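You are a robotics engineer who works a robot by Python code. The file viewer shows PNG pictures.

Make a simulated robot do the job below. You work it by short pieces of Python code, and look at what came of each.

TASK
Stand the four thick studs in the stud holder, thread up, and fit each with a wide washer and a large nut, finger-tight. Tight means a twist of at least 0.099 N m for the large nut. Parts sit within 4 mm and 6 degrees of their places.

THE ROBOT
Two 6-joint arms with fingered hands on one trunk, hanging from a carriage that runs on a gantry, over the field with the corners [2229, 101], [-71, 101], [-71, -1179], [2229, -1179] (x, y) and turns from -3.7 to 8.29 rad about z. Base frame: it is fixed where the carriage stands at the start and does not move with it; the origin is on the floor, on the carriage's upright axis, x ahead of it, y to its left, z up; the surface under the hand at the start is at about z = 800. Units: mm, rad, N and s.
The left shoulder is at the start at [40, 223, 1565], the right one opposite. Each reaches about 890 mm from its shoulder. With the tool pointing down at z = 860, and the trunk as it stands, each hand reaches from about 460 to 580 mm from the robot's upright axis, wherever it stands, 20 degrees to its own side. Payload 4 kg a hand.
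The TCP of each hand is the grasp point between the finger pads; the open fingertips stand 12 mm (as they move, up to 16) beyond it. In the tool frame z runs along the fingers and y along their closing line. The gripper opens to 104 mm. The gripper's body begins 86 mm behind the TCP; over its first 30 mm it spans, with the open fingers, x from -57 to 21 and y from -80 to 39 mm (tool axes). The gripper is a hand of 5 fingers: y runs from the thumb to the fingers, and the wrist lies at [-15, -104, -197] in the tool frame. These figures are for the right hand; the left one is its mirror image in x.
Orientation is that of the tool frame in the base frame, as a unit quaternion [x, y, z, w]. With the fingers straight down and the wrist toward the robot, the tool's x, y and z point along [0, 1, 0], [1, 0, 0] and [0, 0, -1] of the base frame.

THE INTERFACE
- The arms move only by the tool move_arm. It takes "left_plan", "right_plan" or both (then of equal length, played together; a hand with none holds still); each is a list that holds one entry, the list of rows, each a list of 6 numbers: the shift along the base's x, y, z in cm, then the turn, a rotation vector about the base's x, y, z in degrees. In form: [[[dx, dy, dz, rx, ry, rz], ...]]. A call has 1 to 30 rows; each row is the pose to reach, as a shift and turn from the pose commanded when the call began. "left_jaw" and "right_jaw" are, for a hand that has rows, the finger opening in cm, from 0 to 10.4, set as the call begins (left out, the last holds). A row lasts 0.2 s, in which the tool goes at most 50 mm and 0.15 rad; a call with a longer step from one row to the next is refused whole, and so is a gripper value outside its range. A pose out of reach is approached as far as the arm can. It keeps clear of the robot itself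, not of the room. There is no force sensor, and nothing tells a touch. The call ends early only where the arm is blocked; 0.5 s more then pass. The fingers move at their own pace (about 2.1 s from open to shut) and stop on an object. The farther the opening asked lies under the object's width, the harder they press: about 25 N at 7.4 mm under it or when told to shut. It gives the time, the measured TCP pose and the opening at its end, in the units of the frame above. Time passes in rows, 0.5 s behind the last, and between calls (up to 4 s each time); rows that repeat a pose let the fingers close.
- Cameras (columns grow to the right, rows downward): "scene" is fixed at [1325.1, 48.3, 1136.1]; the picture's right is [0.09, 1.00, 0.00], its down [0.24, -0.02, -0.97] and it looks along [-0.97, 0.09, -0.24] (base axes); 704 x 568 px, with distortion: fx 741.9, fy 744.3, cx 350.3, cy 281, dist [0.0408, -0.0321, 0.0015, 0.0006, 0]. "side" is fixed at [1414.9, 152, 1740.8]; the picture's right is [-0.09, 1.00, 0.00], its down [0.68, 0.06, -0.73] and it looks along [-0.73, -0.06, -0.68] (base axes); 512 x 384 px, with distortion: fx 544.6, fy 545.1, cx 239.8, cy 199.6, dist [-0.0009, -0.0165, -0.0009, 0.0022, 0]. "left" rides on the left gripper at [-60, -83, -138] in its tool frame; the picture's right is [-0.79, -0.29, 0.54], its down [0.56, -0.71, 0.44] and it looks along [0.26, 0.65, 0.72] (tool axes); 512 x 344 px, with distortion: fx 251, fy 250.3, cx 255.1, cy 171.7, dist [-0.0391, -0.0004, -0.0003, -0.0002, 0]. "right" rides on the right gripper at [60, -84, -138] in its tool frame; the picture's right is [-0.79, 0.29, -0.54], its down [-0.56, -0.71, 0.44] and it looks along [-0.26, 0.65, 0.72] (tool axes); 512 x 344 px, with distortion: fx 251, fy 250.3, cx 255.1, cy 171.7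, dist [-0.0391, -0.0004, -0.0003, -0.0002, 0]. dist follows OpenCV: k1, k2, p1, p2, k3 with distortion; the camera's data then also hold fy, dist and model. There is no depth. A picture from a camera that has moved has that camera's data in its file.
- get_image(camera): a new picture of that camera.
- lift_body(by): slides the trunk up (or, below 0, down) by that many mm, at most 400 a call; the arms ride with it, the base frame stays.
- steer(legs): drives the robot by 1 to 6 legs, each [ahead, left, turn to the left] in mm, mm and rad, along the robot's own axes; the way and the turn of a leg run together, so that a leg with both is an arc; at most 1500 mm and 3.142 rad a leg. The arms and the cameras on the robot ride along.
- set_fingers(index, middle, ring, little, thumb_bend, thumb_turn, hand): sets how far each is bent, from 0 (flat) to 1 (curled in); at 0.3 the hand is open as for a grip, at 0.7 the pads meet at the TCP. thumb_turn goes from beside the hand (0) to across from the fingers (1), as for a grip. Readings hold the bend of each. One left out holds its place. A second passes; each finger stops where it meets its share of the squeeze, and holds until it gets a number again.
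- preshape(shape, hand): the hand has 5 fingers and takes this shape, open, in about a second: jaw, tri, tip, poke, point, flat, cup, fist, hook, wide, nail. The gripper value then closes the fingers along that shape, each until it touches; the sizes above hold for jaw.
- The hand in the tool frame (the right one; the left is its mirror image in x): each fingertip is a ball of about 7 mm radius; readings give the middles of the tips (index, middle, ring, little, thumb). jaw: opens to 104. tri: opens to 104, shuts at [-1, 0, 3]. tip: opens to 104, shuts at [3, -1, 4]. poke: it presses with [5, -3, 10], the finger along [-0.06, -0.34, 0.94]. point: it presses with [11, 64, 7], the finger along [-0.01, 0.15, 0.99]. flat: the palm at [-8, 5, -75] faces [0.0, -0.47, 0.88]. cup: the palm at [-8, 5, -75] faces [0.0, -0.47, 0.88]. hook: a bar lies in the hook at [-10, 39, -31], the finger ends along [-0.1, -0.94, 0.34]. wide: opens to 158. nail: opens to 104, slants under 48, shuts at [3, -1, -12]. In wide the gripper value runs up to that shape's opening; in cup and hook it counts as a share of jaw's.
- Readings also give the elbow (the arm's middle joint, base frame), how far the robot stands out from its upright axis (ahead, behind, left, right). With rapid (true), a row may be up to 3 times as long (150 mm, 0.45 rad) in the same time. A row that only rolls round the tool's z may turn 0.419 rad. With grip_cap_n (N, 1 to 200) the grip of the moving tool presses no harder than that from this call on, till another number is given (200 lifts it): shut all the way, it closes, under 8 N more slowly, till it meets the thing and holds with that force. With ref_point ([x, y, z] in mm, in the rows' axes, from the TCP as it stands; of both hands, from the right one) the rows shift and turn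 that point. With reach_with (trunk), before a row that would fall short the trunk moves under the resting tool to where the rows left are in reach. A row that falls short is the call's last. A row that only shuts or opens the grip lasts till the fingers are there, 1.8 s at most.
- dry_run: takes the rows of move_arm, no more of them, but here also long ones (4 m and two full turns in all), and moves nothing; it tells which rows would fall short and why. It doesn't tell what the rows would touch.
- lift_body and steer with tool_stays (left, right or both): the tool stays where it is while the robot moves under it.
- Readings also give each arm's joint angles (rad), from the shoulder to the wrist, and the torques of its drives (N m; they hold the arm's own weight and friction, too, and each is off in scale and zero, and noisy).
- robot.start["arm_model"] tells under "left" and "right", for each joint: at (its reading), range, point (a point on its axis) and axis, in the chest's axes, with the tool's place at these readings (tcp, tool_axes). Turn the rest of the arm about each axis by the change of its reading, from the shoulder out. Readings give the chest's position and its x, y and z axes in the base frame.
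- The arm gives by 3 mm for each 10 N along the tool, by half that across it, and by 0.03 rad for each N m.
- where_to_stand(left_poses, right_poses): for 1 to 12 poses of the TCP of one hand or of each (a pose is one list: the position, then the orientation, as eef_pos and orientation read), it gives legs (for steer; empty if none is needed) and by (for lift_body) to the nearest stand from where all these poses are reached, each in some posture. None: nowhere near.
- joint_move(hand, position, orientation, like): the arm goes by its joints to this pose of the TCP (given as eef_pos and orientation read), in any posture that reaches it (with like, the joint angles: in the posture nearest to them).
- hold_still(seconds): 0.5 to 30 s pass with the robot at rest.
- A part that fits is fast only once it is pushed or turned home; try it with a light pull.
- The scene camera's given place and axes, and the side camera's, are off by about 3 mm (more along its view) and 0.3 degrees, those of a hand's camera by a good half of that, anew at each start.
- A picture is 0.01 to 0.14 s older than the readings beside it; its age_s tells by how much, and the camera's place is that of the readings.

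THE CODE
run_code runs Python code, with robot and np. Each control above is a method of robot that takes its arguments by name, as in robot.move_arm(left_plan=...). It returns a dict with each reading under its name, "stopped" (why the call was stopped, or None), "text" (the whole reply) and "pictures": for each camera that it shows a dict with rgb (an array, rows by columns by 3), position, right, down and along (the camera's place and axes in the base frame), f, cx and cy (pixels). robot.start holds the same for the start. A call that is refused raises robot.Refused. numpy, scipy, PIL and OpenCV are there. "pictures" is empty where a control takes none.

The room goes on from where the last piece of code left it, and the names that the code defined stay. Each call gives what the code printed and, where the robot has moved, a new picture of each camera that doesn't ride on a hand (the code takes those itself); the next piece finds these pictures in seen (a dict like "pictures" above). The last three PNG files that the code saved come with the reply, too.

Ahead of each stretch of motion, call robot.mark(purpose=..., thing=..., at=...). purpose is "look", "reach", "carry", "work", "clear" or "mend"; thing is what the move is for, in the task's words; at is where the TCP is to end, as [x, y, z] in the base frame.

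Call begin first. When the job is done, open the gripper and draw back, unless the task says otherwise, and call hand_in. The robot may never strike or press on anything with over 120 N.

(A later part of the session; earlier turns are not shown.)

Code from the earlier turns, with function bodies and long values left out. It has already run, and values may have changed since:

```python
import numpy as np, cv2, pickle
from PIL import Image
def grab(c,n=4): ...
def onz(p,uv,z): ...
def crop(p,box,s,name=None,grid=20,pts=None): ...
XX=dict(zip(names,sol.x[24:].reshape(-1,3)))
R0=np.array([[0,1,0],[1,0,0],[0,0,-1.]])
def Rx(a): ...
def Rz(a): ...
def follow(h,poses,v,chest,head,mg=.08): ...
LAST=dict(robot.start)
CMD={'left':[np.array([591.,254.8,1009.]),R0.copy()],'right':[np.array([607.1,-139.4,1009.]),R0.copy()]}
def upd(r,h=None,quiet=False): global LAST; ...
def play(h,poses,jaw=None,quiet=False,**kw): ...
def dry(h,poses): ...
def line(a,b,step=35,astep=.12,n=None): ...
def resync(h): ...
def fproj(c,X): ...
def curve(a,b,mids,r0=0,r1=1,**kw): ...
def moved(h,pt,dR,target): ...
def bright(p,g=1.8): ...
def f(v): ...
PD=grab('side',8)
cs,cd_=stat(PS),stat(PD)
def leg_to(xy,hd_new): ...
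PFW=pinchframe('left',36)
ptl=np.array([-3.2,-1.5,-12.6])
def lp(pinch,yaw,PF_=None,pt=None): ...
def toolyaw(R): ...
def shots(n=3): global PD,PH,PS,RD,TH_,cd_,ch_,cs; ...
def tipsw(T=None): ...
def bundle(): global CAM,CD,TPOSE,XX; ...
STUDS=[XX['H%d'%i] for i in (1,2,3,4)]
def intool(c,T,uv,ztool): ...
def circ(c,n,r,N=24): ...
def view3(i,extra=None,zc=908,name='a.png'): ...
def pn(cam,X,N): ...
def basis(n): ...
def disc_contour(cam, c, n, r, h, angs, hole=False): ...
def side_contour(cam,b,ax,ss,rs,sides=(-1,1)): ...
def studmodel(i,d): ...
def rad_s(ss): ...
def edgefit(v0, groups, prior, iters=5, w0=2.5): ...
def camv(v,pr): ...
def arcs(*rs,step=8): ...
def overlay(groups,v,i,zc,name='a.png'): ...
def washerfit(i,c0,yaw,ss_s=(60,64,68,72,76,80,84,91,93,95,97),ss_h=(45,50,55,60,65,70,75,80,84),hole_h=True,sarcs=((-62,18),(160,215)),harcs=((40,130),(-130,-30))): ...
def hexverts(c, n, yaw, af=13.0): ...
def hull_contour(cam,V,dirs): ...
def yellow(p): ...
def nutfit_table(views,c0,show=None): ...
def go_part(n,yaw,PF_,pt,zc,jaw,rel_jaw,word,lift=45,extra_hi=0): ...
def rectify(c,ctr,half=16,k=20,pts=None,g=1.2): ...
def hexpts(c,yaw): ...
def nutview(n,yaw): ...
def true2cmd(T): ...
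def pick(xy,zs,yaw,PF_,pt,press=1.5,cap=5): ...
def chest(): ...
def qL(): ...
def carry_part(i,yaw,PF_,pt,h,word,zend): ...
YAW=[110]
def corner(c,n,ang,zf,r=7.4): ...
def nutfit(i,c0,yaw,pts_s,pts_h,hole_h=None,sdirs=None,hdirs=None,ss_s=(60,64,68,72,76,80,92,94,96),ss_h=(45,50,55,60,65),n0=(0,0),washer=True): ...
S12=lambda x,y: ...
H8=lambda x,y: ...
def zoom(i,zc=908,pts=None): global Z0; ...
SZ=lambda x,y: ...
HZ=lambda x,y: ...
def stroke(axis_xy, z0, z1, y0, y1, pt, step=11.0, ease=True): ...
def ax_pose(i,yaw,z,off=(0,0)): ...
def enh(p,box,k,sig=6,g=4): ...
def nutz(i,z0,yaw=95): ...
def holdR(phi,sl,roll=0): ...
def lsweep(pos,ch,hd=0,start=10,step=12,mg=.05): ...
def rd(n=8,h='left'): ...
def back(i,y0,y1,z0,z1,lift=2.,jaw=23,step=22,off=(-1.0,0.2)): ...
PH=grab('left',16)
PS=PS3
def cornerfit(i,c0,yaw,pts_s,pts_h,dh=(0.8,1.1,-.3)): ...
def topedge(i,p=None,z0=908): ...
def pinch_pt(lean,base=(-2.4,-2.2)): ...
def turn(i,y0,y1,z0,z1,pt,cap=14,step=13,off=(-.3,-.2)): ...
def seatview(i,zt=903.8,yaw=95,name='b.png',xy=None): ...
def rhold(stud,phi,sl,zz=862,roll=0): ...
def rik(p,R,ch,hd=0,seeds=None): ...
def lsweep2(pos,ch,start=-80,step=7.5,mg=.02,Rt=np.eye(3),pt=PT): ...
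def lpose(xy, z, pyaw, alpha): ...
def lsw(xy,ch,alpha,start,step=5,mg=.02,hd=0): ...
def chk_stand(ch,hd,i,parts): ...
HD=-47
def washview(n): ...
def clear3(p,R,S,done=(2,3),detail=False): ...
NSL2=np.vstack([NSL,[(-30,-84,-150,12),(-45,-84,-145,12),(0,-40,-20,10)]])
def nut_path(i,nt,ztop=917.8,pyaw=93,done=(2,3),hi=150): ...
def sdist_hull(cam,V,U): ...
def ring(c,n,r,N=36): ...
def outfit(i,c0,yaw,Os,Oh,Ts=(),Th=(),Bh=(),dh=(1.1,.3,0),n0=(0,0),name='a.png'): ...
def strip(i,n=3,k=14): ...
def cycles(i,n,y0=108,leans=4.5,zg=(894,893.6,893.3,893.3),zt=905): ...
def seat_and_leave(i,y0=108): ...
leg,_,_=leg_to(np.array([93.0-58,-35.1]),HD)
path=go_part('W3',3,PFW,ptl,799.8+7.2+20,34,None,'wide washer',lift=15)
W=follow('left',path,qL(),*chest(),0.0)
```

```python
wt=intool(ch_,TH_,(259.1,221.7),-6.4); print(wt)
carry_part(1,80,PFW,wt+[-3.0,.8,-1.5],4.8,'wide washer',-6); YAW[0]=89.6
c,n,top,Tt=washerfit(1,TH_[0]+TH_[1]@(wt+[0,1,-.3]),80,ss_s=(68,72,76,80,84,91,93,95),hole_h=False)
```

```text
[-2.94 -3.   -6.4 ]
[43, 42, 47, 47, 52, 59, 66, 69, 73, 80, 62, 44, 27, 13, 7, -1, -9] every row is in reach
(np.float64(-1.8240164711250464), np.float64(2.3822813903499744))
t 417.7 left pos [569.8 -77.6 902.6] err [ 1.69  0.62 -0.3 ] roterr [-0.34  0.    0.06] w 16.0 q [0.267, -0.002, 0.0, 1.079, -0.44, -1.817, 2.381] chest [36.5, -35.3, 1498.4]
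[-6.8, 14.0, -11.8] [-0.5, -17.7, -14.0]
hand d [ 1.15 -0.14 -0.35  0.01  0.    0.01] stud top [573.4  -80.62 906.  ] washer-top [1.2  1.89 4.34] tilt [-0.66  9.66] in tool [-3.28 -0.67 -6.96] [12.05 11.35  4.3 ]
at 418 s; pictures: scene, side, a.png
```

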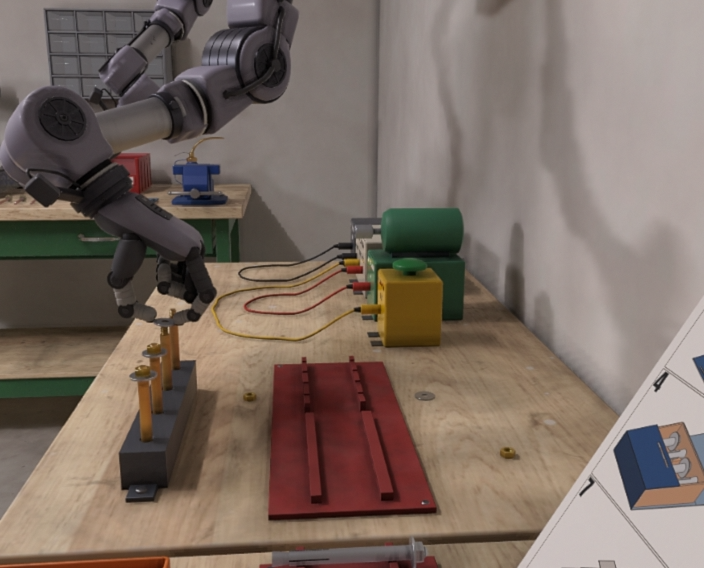

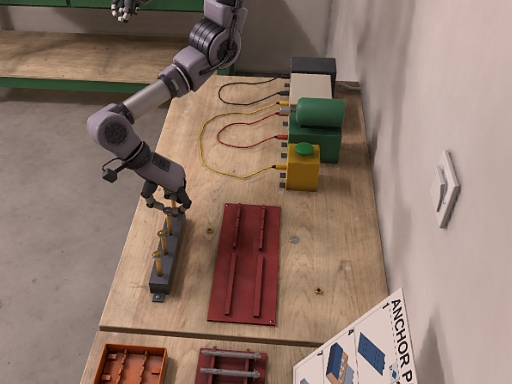

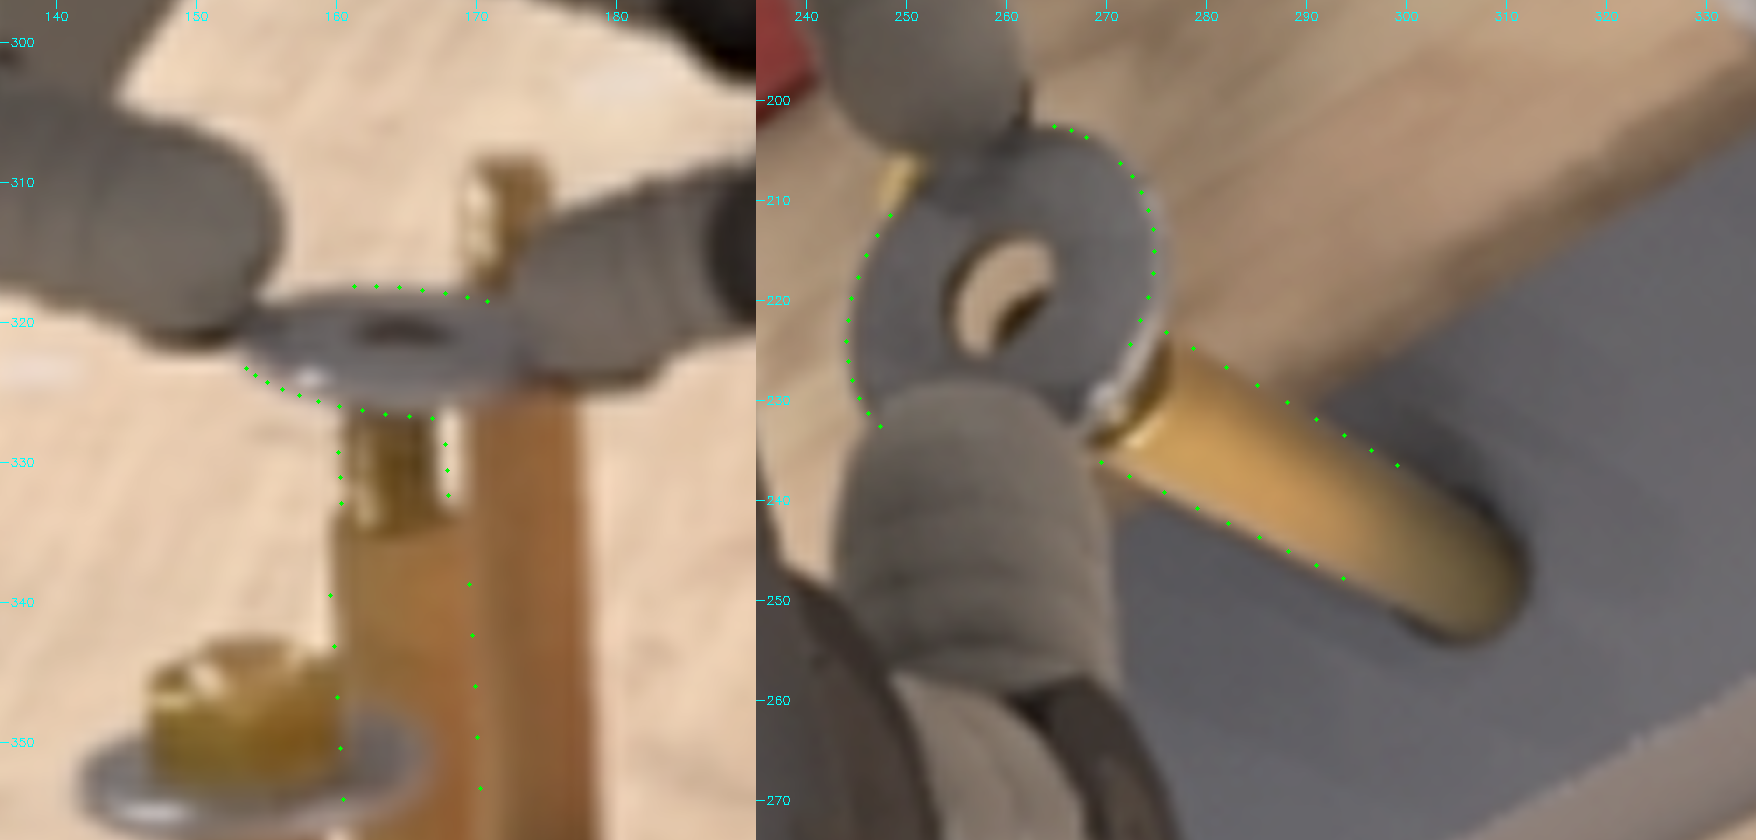

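```python
a=CMD['left']; cc=a[0]+(c-Tt[0]); g=moved('left',cc,Rx(6.5),cc+[-1.5,-1.7,-.6])
play('left',line(a,g,n=2)); shots(4)
c,n,top,Tt=washerfit(1,c+[-1.4,-1.7,-.5],80,ss_s=(68,72,76,80,84,91,93,95),hole_h=False)
```

```text
t 418.4 left pos [567.8 -77.5 904. ] err [1.19 1.63 1.58] roterr [ 0.15 -0.14  0.05] w 15.9 q [0.335, -0.028, 0.0, 0.922, -0.531, -1.833, 2.416] chest [36.6, -35.5, 1498.4]
hand d [ 1.2  -0.64 -0.43  0.    0.    0.  ] stud top [573.41 -80.5  906.  ] washer-top [ 0.05 -0.42  4.34] tilt [-1.93  1.99] in tool [-3.4  -1.09 -7.28] [12.03 11.53  4.3 ]
at 418 s; pictures: scene, side, a.png
```

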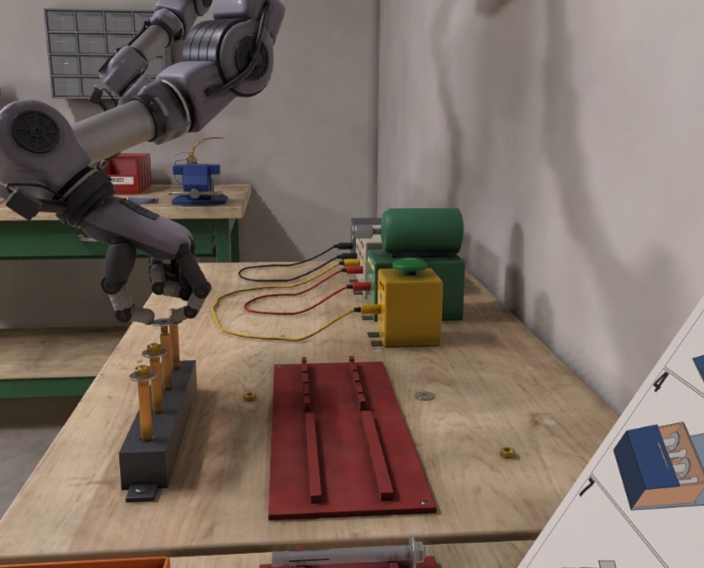

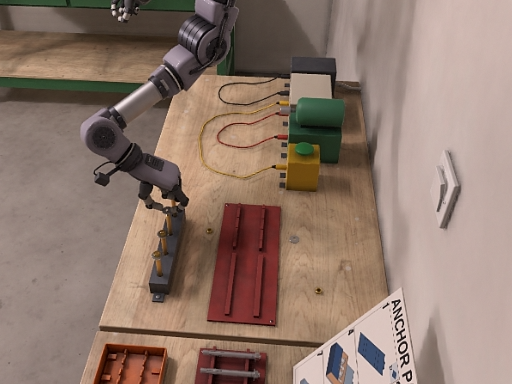

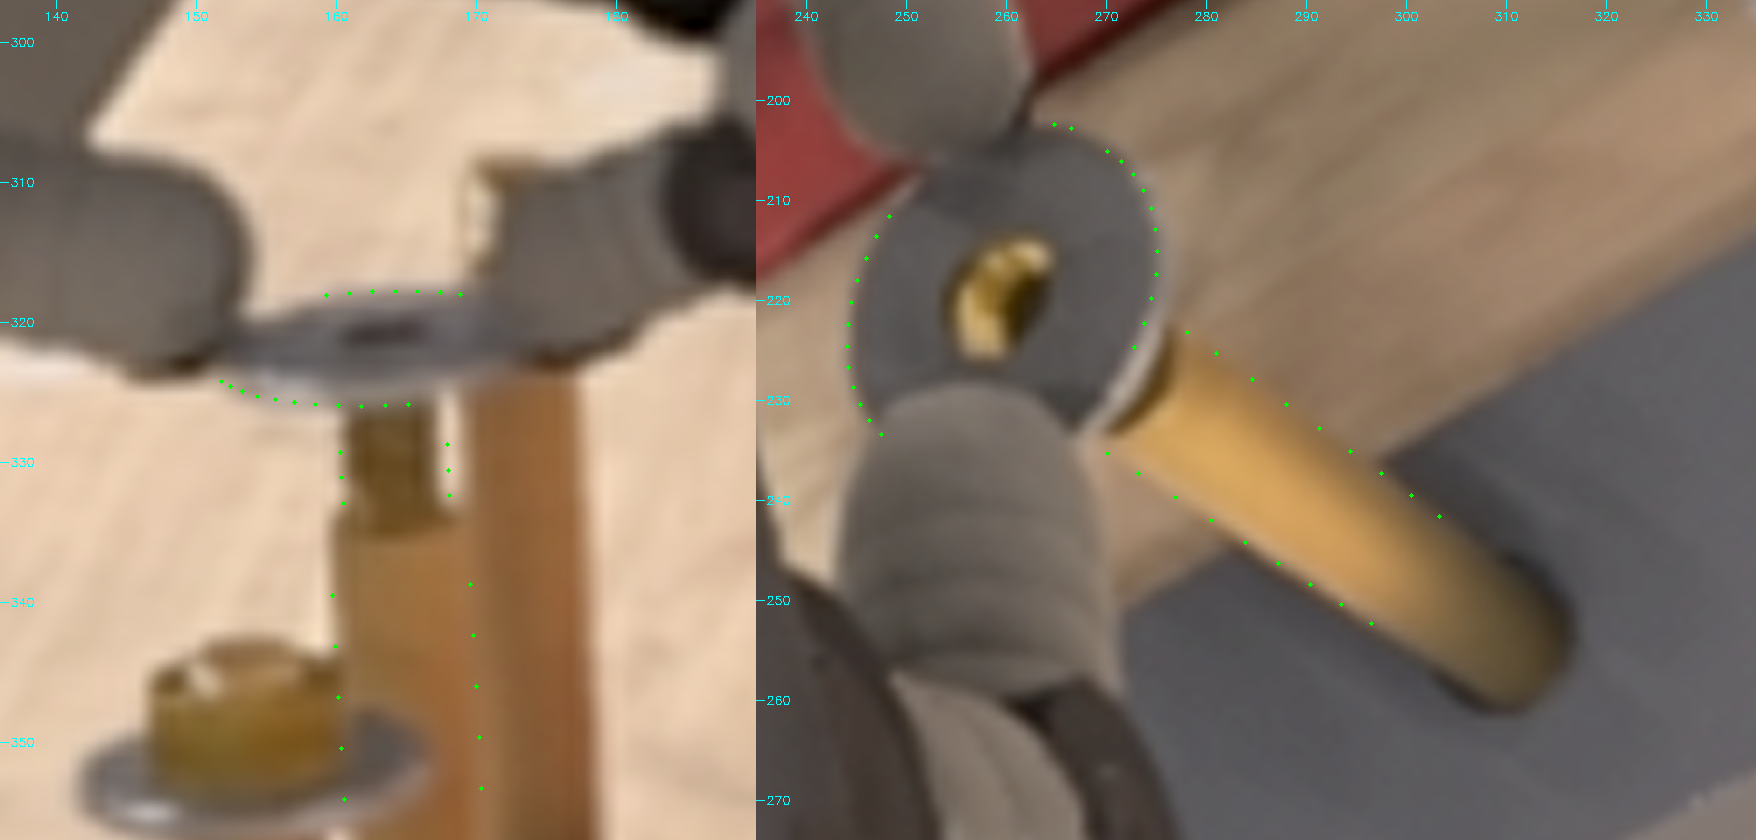

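```python
a=CMD['left']; d=np.array([-.4,.3,-12.5])
play('left',[(a[0]+d*[1,1,k],a[1]) for k in (.17,.33,.53,.8,1)]); shots(4); zoom(1,900)
Image.fromarray(np.hstack([rectify(cs,XX['N3'],pts=hexpts(XX['N3'],52)),rectify(cd_,XX['N3'],pts=hexpts(XX['N3'],52))])).save('b.png')
```

```text
t 419.9 left pos [566.8 -79.2 891.1] err [ 0.59 -0.37  1.18] roterr [ 0.15 -0.14  0.05] w 14.1 q [0.349, -0.03, 0.0, 0.859, -0.524, -1.791, 2.443] chest [36.5, -35.3, 1498.3]
at 420 s; pictures: scene, side, a.png, b.png
```

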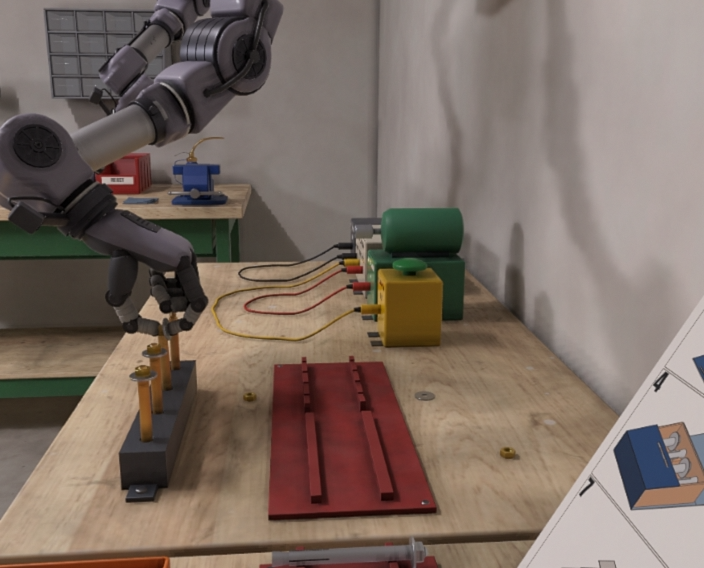

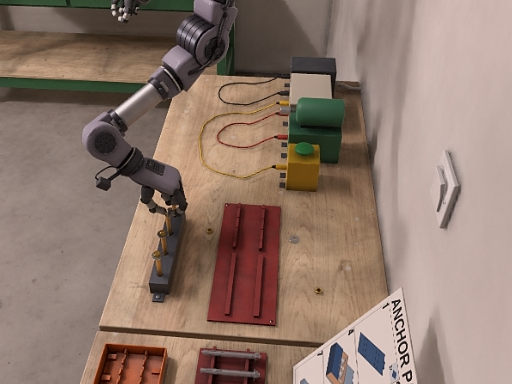

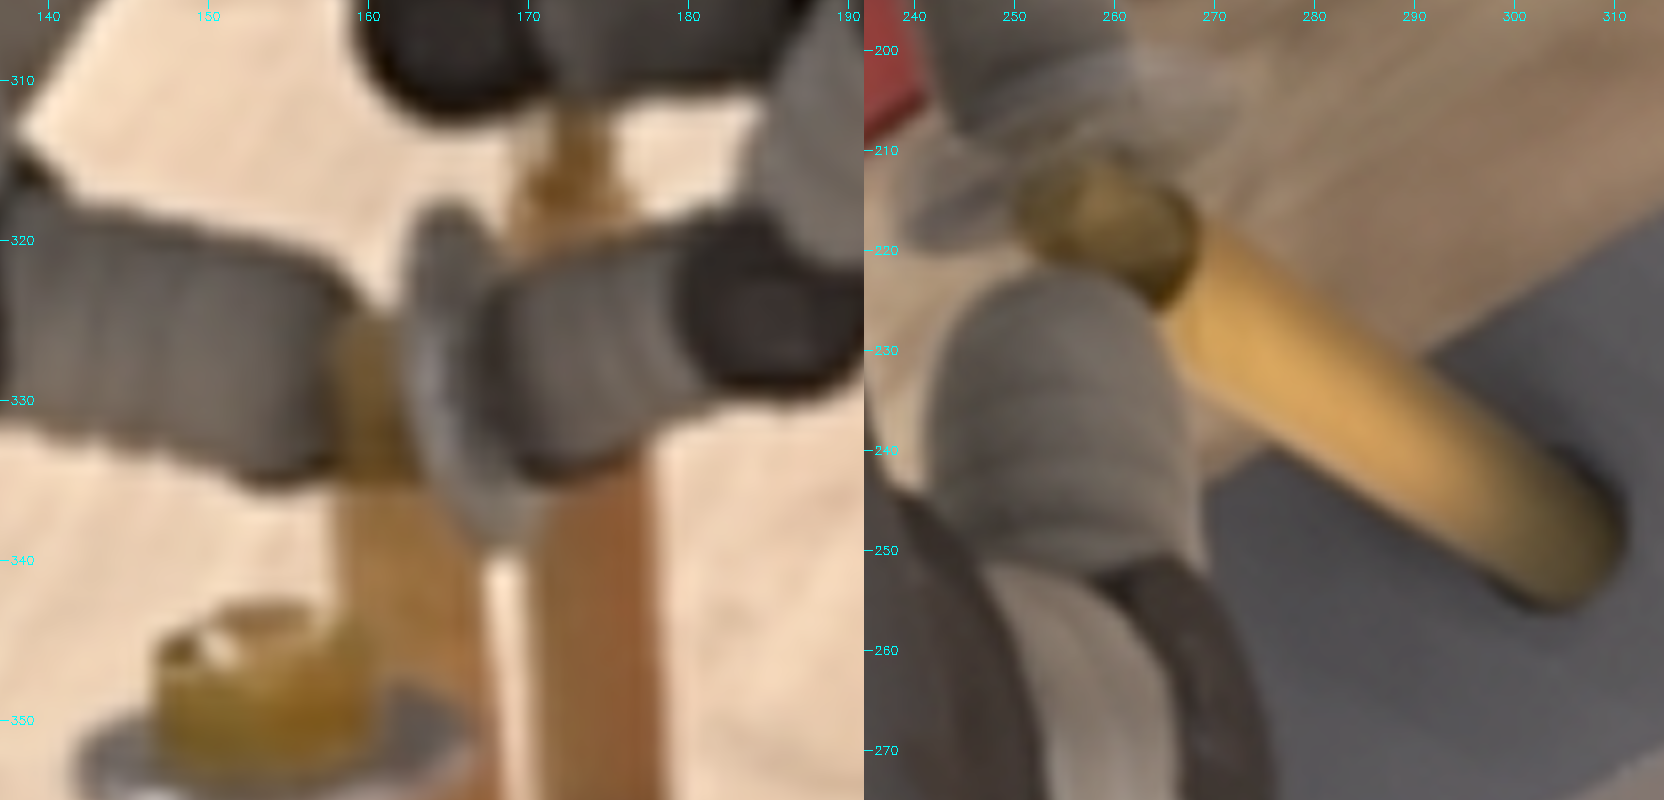

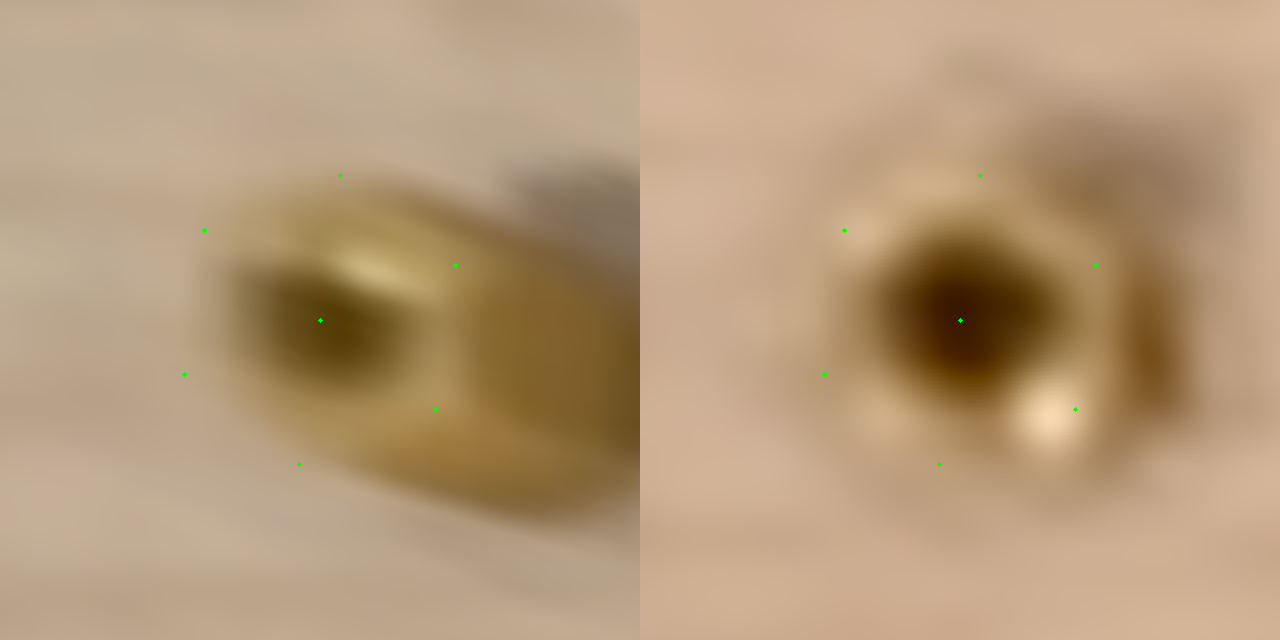

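```python
shots(12)
u=fproj(cd_,[574,-80,903])[0].astype(int)
Image.fromarray(np.hstack([crop(bright(PS,1.4),(143,308,187,348),20,None,5,pts=fproj(cs,tipsw())),crop(bright(PH,1.4),(232,190,282,240),16,None,5,pts=fproj(ch_,tipsw()))])).save('a.png')
crop(bright(PD,1.4),(u[0]-18,u[1]-15,u[0]+18,u[1]+15),24,'b.png',5); print(TH_[0],tipsw(),LAST['left_fingertips'],CMD['left'][0])
```

```text
[567.69 -79.16 890.81] [[574.32 -72.31 905.39]
 [569.67 -95.51 904.35]] [[-6.6, 8.5, -13.7], [10.2, -2.8, -57.9], [26.0, -4.6, -63.9], [43.2, -8.5, -68.6], [-2.1, -14.7, -15.3]] [566.21 -78.83 889.92]
at 420 s; pictures: a.png, b.png
```

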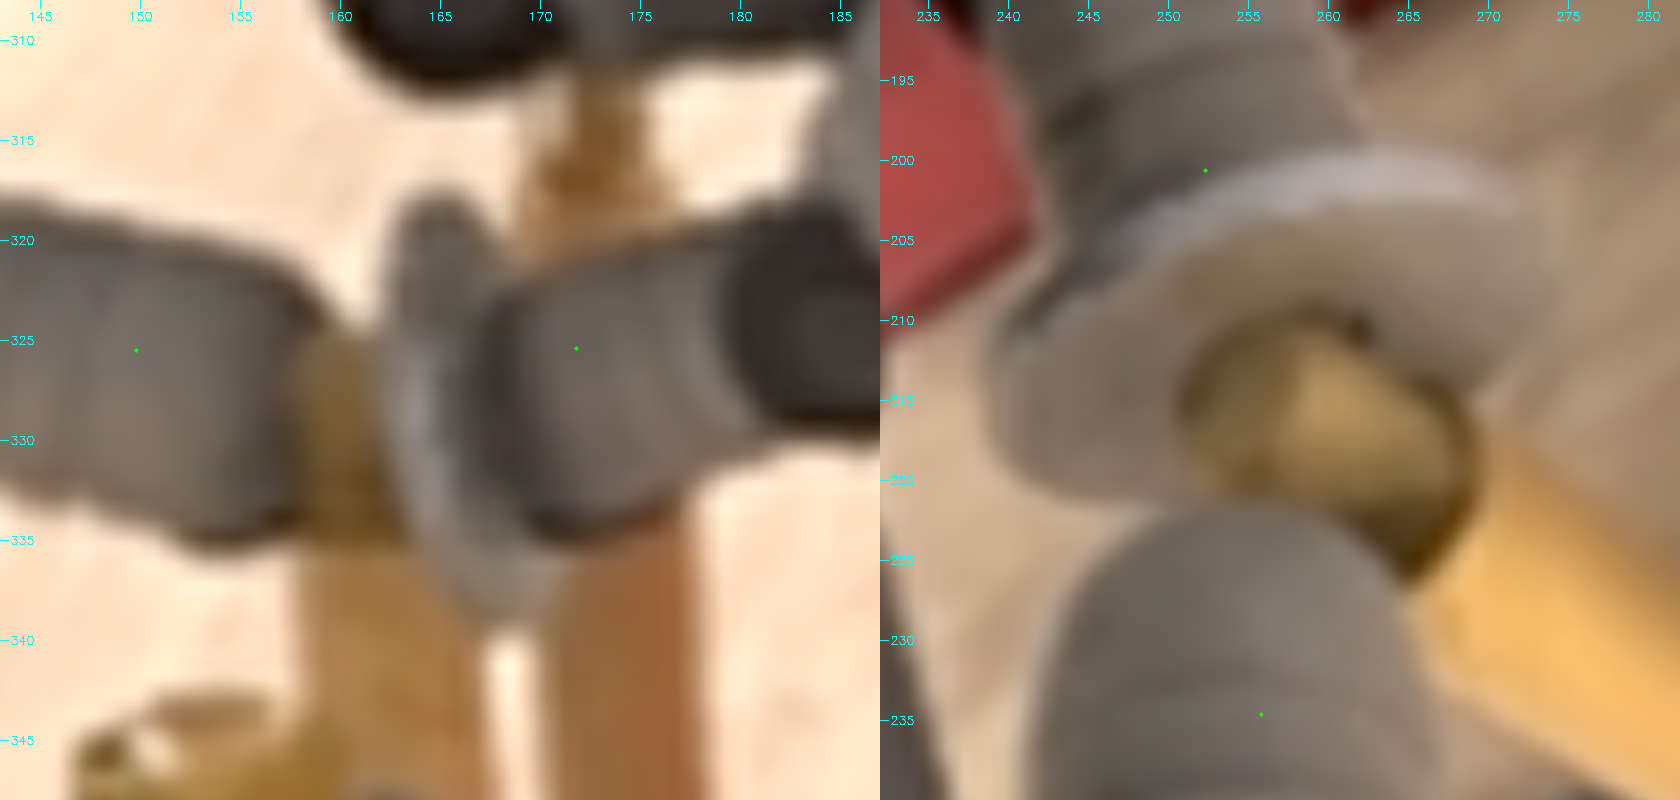

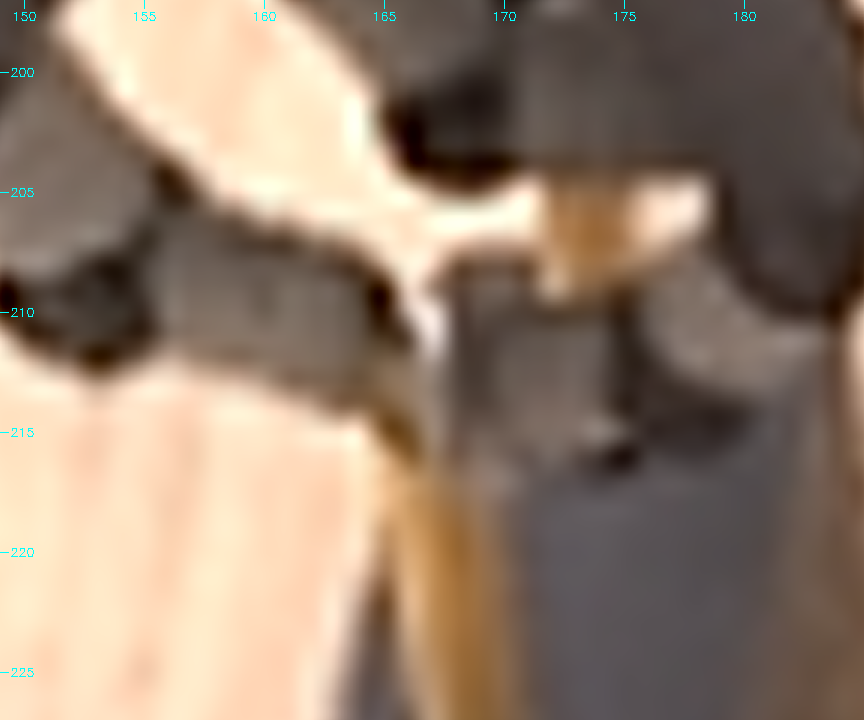

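```python
a=CMD['left']; robot.mark(purpose='mend',thing='wide washer',at=(a[0]+[0,0,25]).tolist())
P=[(a[0]+d,a[1]) for d in ([-.2,-1.3,.5],[-.2,-1.5,2],[-.2,-1.5,3.5],[-.2,-1.3,5],[-.2,-1,6.5],[-.1,-.5,8],[0,0,9.5])]
play('left',P); print(LAST['left_fingertips'][0],LAST['left_fingertips'][4])
def look2(i):
    grab('left',1); shots(6); u=fproj(cs,np.r_[STUDS[i][:2],908])[0].astype(int)
    Image.fromarray(np.hstack([crop(bright(PS,1.4),(u[0]-22,u[1]-25,u[0]+22,u[1]+25),16,None,5),crop(bright(PH,1.4),(232,190,282,240),16,None,5)])).save('a.png')
look2(1)
```

```text
t 422.1 left pos [567.3 -77.  900.7] err [1.09 1.83 1.28] roterr [ 0.15 -0.14  0.05] w 0.1 q [0.332, -0.028, 0.0, 0.916, -0.529, -1.826, 2.421] chest [36.5, -35.3, 1498.4]
[-6.6, 4.6, -11.6] [-0.6, -10.3, -12.6]
at 422 s; pictures: scene, side, a.png
```

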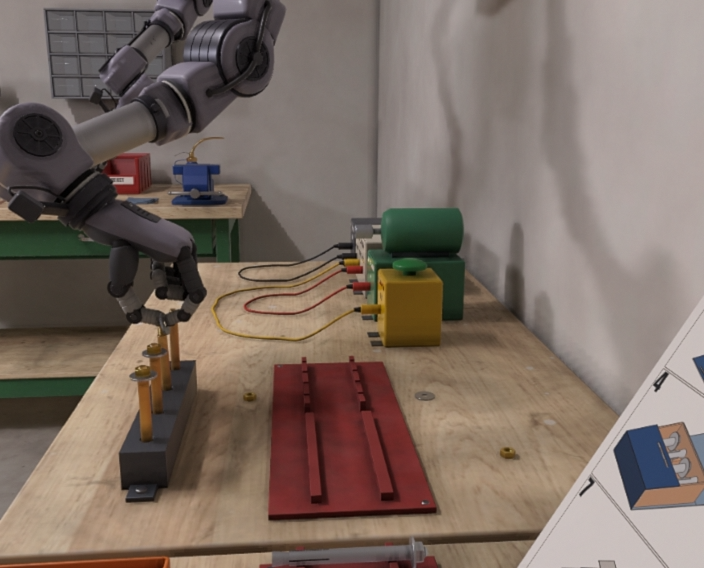

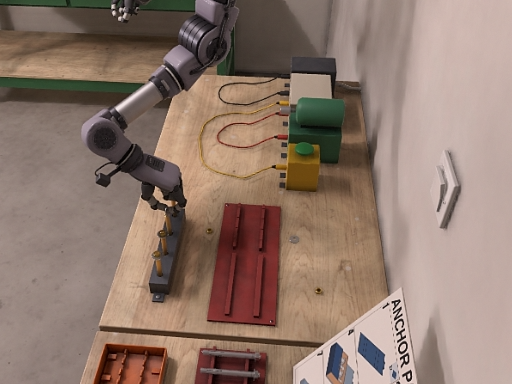

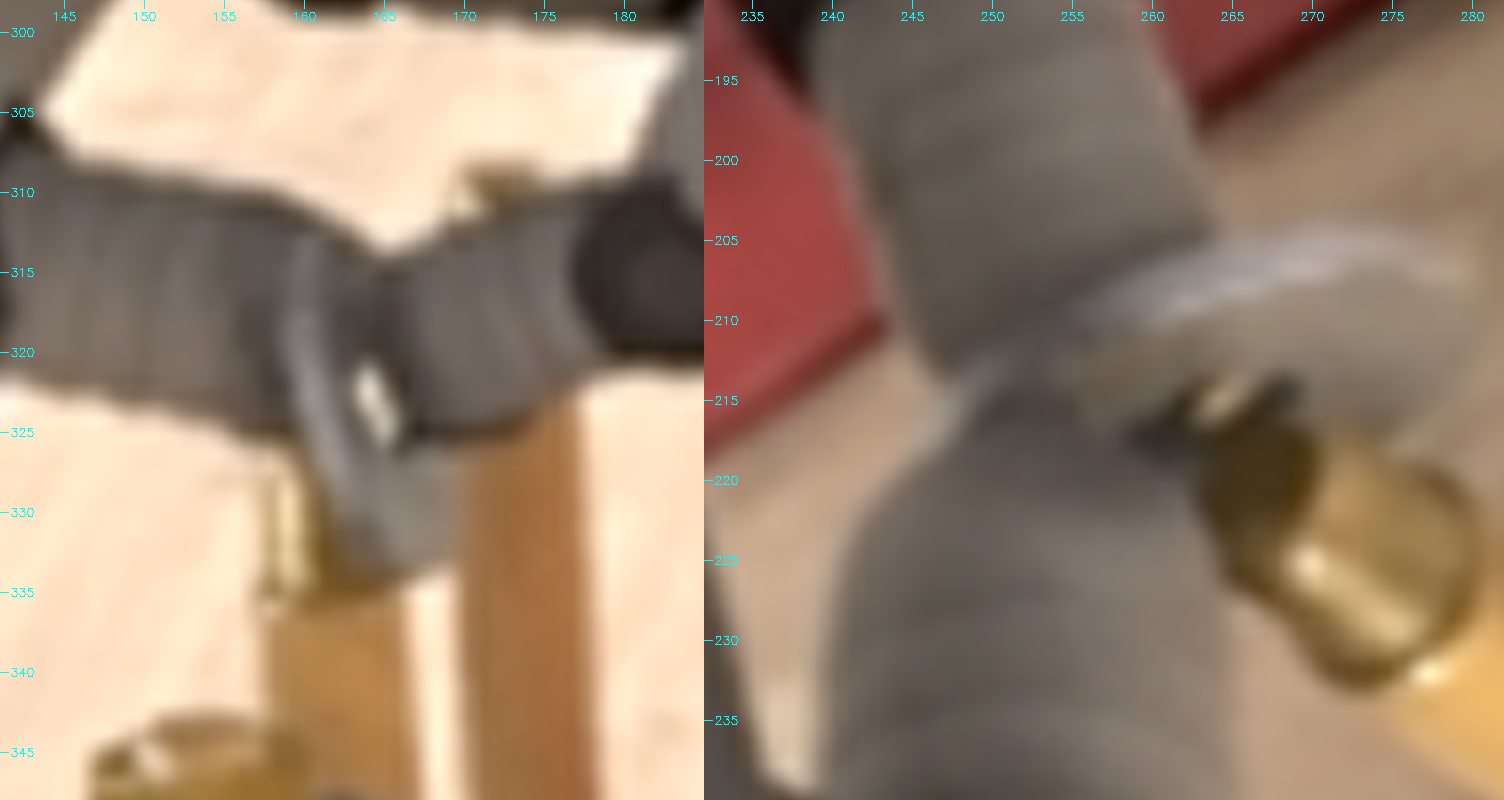

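```python
a=CMD['left']
P=[(a[0]+d,a[1]) for d in ([0,2,1],[0,4.5,4],[0,6,10],[0,8,18])]
play('left',P); print(LAST['left_fingertips'][0],LAST['left_fingertips'][4]); shots(6)
u=fproj(cs,tipsw().mean(0))[0].astype(int)
Image.fromarray(np.hstack([crop(bright(PS,1.4),(u[0]-22,u[1]-15,u[0]+22,u[1]+35),16,None,5,pts=fproj(cs,tipsw())),crop(bright(PH,1.4),(232,190,282,240),16,None,5)])).save('a.png'); print(tipsw())
```

```text
t 423.4 left pos [567.4 -69.1 918.6] err [1.19 1.73 1.18] roterr [-0.08 -0.14  0.05] w 0.1 q [0.293, -0.019, 0.0, 1.033, -0.534, -1.888, 2.375] chest [36.5, -35.4, 1498.4]
[-6.0, 4.9, -12.4] [0.1, -9.1, -12.8]
[[573.43 -65.94 931.41]
 [567.24 -79.86 930.25]]
at 423 s; pictures: scene, side, a.png
```

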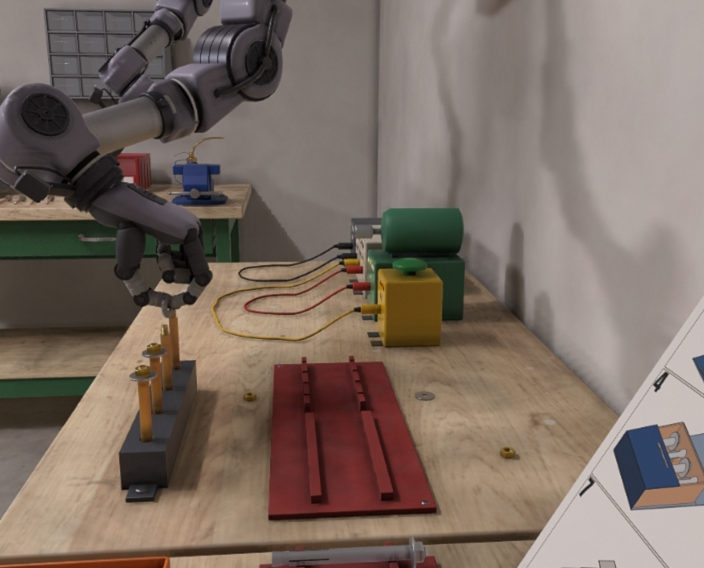

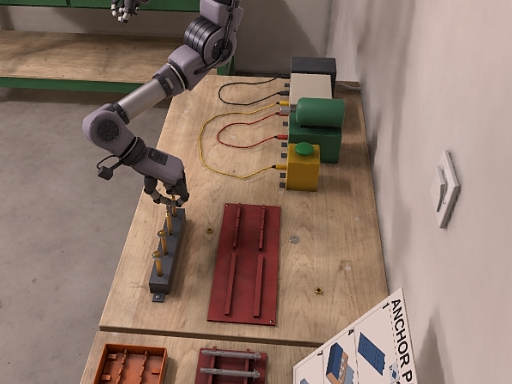

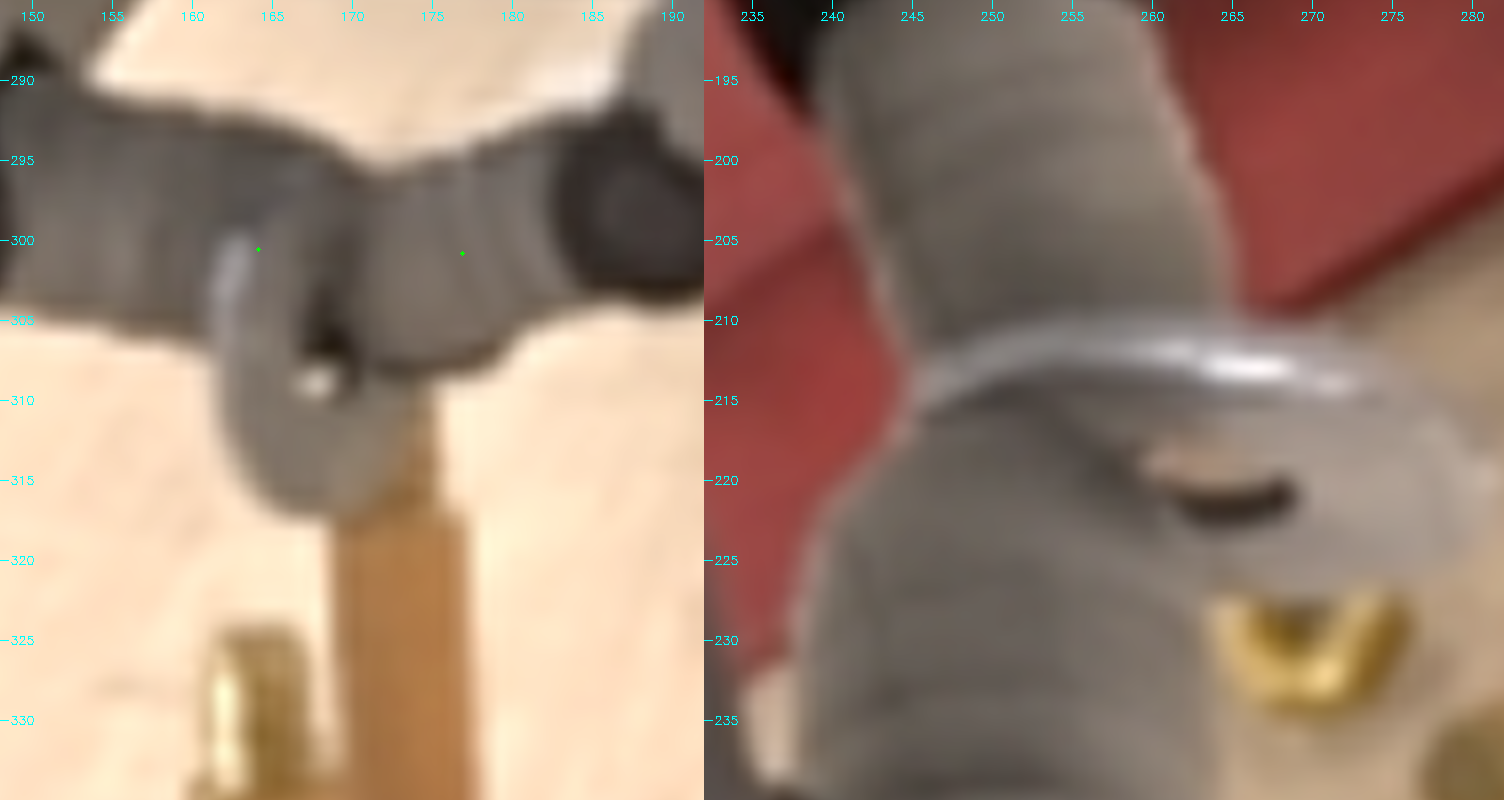

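```python
a=CMD['left']; ptm=np.array([-3.0,-2.1,-12.6]); R=Rz(60)@R0
g=(np.array([600,210,815.8])-R@ptm,R); dv=np.array([np.cos(np.radians(38)),np.sin(np.radians(38)),0])
path=curve(a,(g[0]+[0,0,4],R),[a[0]+[5,90,5],g[0]+[-5,-60,90],g[0]+[0,0,45]],.05,.8,step=38,astep=.12)+[g,(g[0]+dv*2.5-[0,0,.3],R),(g[0]+dv*5-[0,0,.8],R)]
S=np.vstack([NSL2,[np.r_[ptm+[0,0,6],12]]]); print([round(clear3(p,R_,S)) for p,R_ in path],dry('left',path).split('\n')[0])
robot.mark(purpose='mend',thing='wide washer',at=path[-1][0].tolist())
play('left',path); YAW[0]=60; shots(4)
def benchview():
    u=fproj(cs,tipsw().mean(0))[0].astype(int)
    Image.fromarray(np.hstack([crop(bright(PS,1.2),(u[0]-40,u[1]-30,u[0]+40,u[1]+40),10,None,10,pts=fproj(cs,tipsw())),crop(bright(PH,1.2),(215,170,315,270),7,None,10)])).save('a.png'); print(tipsw())
benchview()
```

```text
[14, 18, 39, 67, 78, 72, 62, 52, 48, 38, 25, 13, 10, 10, 11] every row is in reach
t 426.8 left pos [603.8 217.  803.6] err [1.41 0.6  1.2 ] roterr [-0.14 -0.08  0.2 ] w 0.1 q [-0.241, 0.414, 0.0, 1.068, -0.229, -1.059, 2.063] chest [36.5, -35.3, 1498.4]
[[610.65 216.09 815.7 ]
 [599.56 208.61 816.61]]
at 427 s; pictures: scene, side, a.png
```

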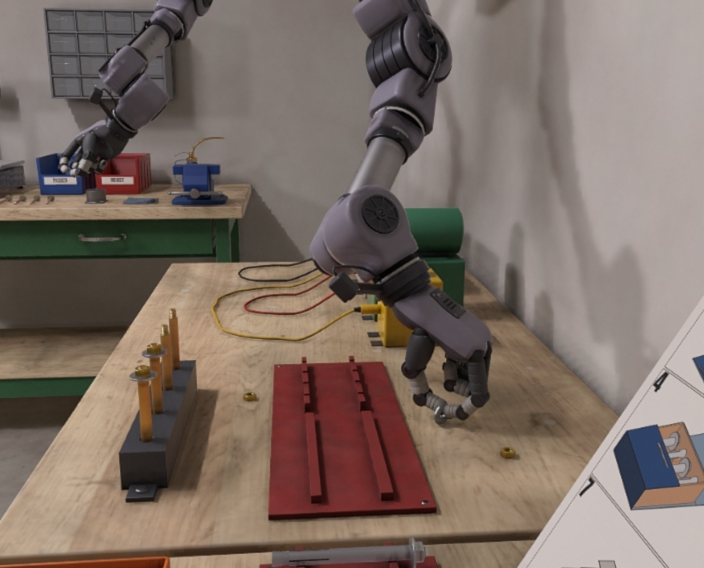

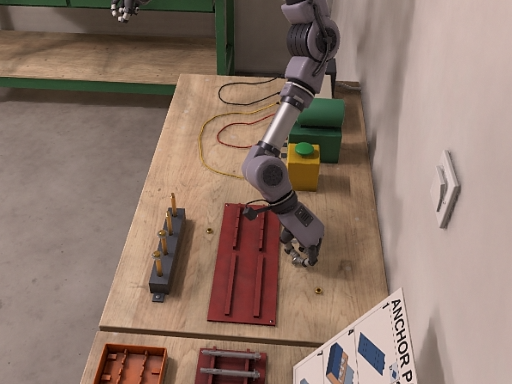

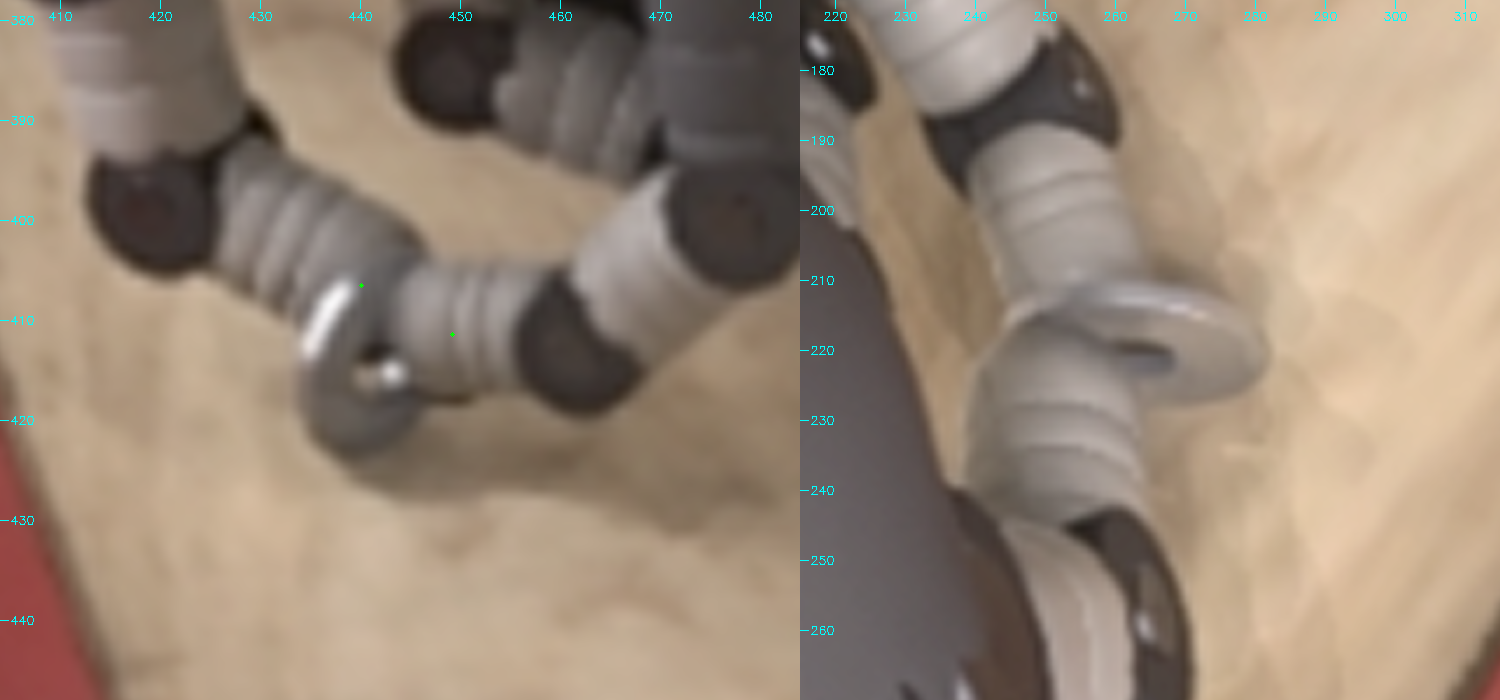

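```python
a=CMD['left']
play('left',[(a[0]+dv*1,a[1]),(a[0]+dv*3+[0,0,1],a[1]),(a[0]+dv*5+[0,0,5],a[1]),(a[0]+dv*6+[0,0,12],a[1])],jaw=34); grab('left',1); shots(4); benchview()
```

```text
t 429.3 left pos [608.4 220.3 815.1] err [1.28 0.21 0.7 ] roterr [-0.03 -0.11  0.34] w 33.3 q [-0.264, 0.438, 0.0, 1.121, -0.197, -1.093, 2.053] chest [36.5, -35.4, 1498.4]
[[626.68 235.72 827.38]
 [596.52 198.59 829.09]]
at 429 s; pictures: scene, side, a.png
```

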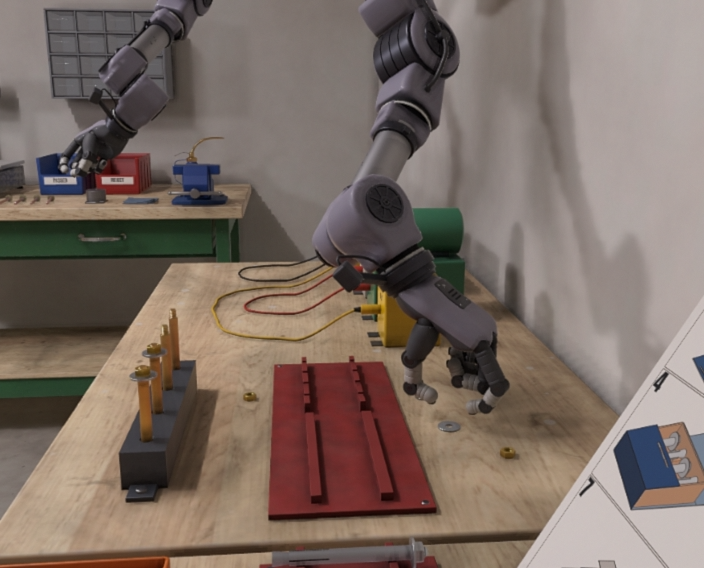

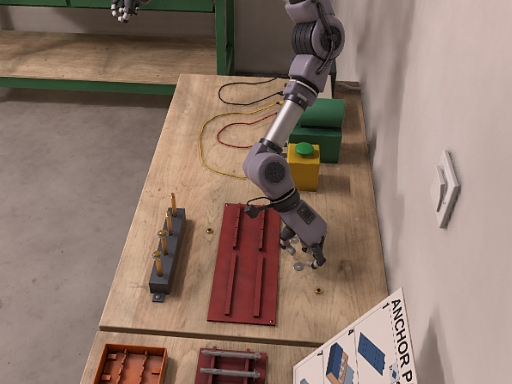

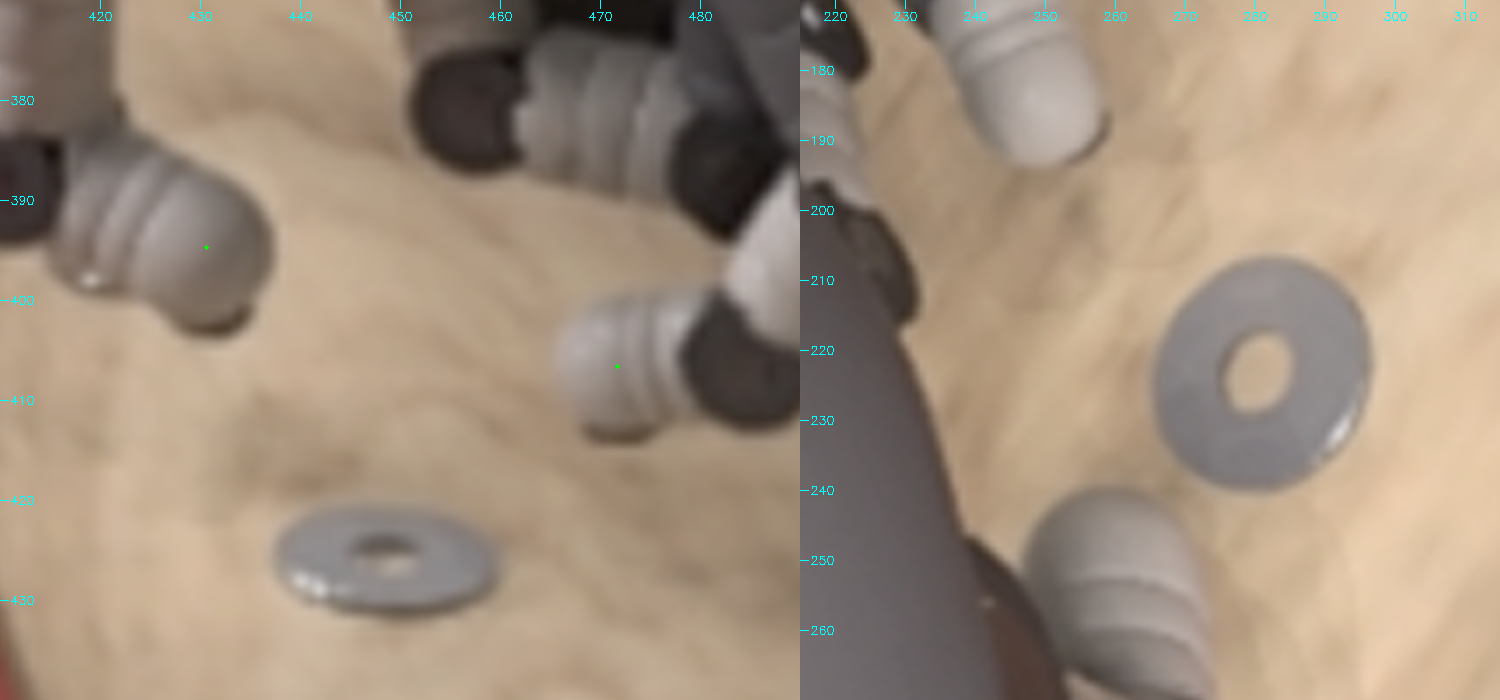

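```python
w=onz(ch_,(281.0,223.2),802.1); print(w,onz(cs,(448.4,425.4),802.1)); XX['W3']=np.array(w)
robot.mark(purpose='reach',thing='wide washer',at=[w[0],w[1],794.])
pick(w[:2]+[-.4,0],799.8,50.4,PFW,ptl,press=2.0)
if 12<LAST['left_gripper_width']<22:
    robot.mark(purpose='carry',thing='wide washer',at=[STUDS[1][0],STUDS[1][1],900.])
    a=CMD['left']; play('left',[(a[0]+[0,0,8],a[1]),(a[0]+[0,0,16],a[1])])
shots(4); benchview()
```

```text
[615.98 214.2  802.1 ] [615.54 214.65 802.1 ]
t 430.5 left pos [615.  218.3 794.9] err [2.68 1.25 3.38] roterr [ 0.04 -0.16  0.04] w 34.2 q [-0.187, 0.41, 0.0, 0.969, -0.246, -1.004, 2.054] chest [36.6, -35.2, 1498.4]
[ 0.03 -1.03  0.09 -0.06  0.33  0.39  0.13] [-8.2, 22.6, -12.1] [-0.4, -24.6, -13.8]
t 431.6 left pos [615.5 217.4 794.8] err [3.18 0.35 3.28] roterr [ 0.01 -0.27  0.04] w 17.9 q [-0.187, 0.41, 0.0, 0.969, -0.248, -1.004, 2.056] chest [36.8, -35.1, 1498.4]
[-6.6, 14.8, -10.7] [0.2, -19.1, -13.4]
t 432.7 left pos [613.7 216.5 808.8] err [ 1.38 -0.55  1.28] roterr [ 0.07 -0.05  0.04] w 16.7 q [-0.229, 0.428, 0.0, 1.063, -0.215, -1.061, 2.044] chest [36.5, -35.4, 1498.4]
[[626.42 223.84 820.22]
 [604.02 199.51 820.89]]
at 433 s; pictures: scene, side, a.png
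```

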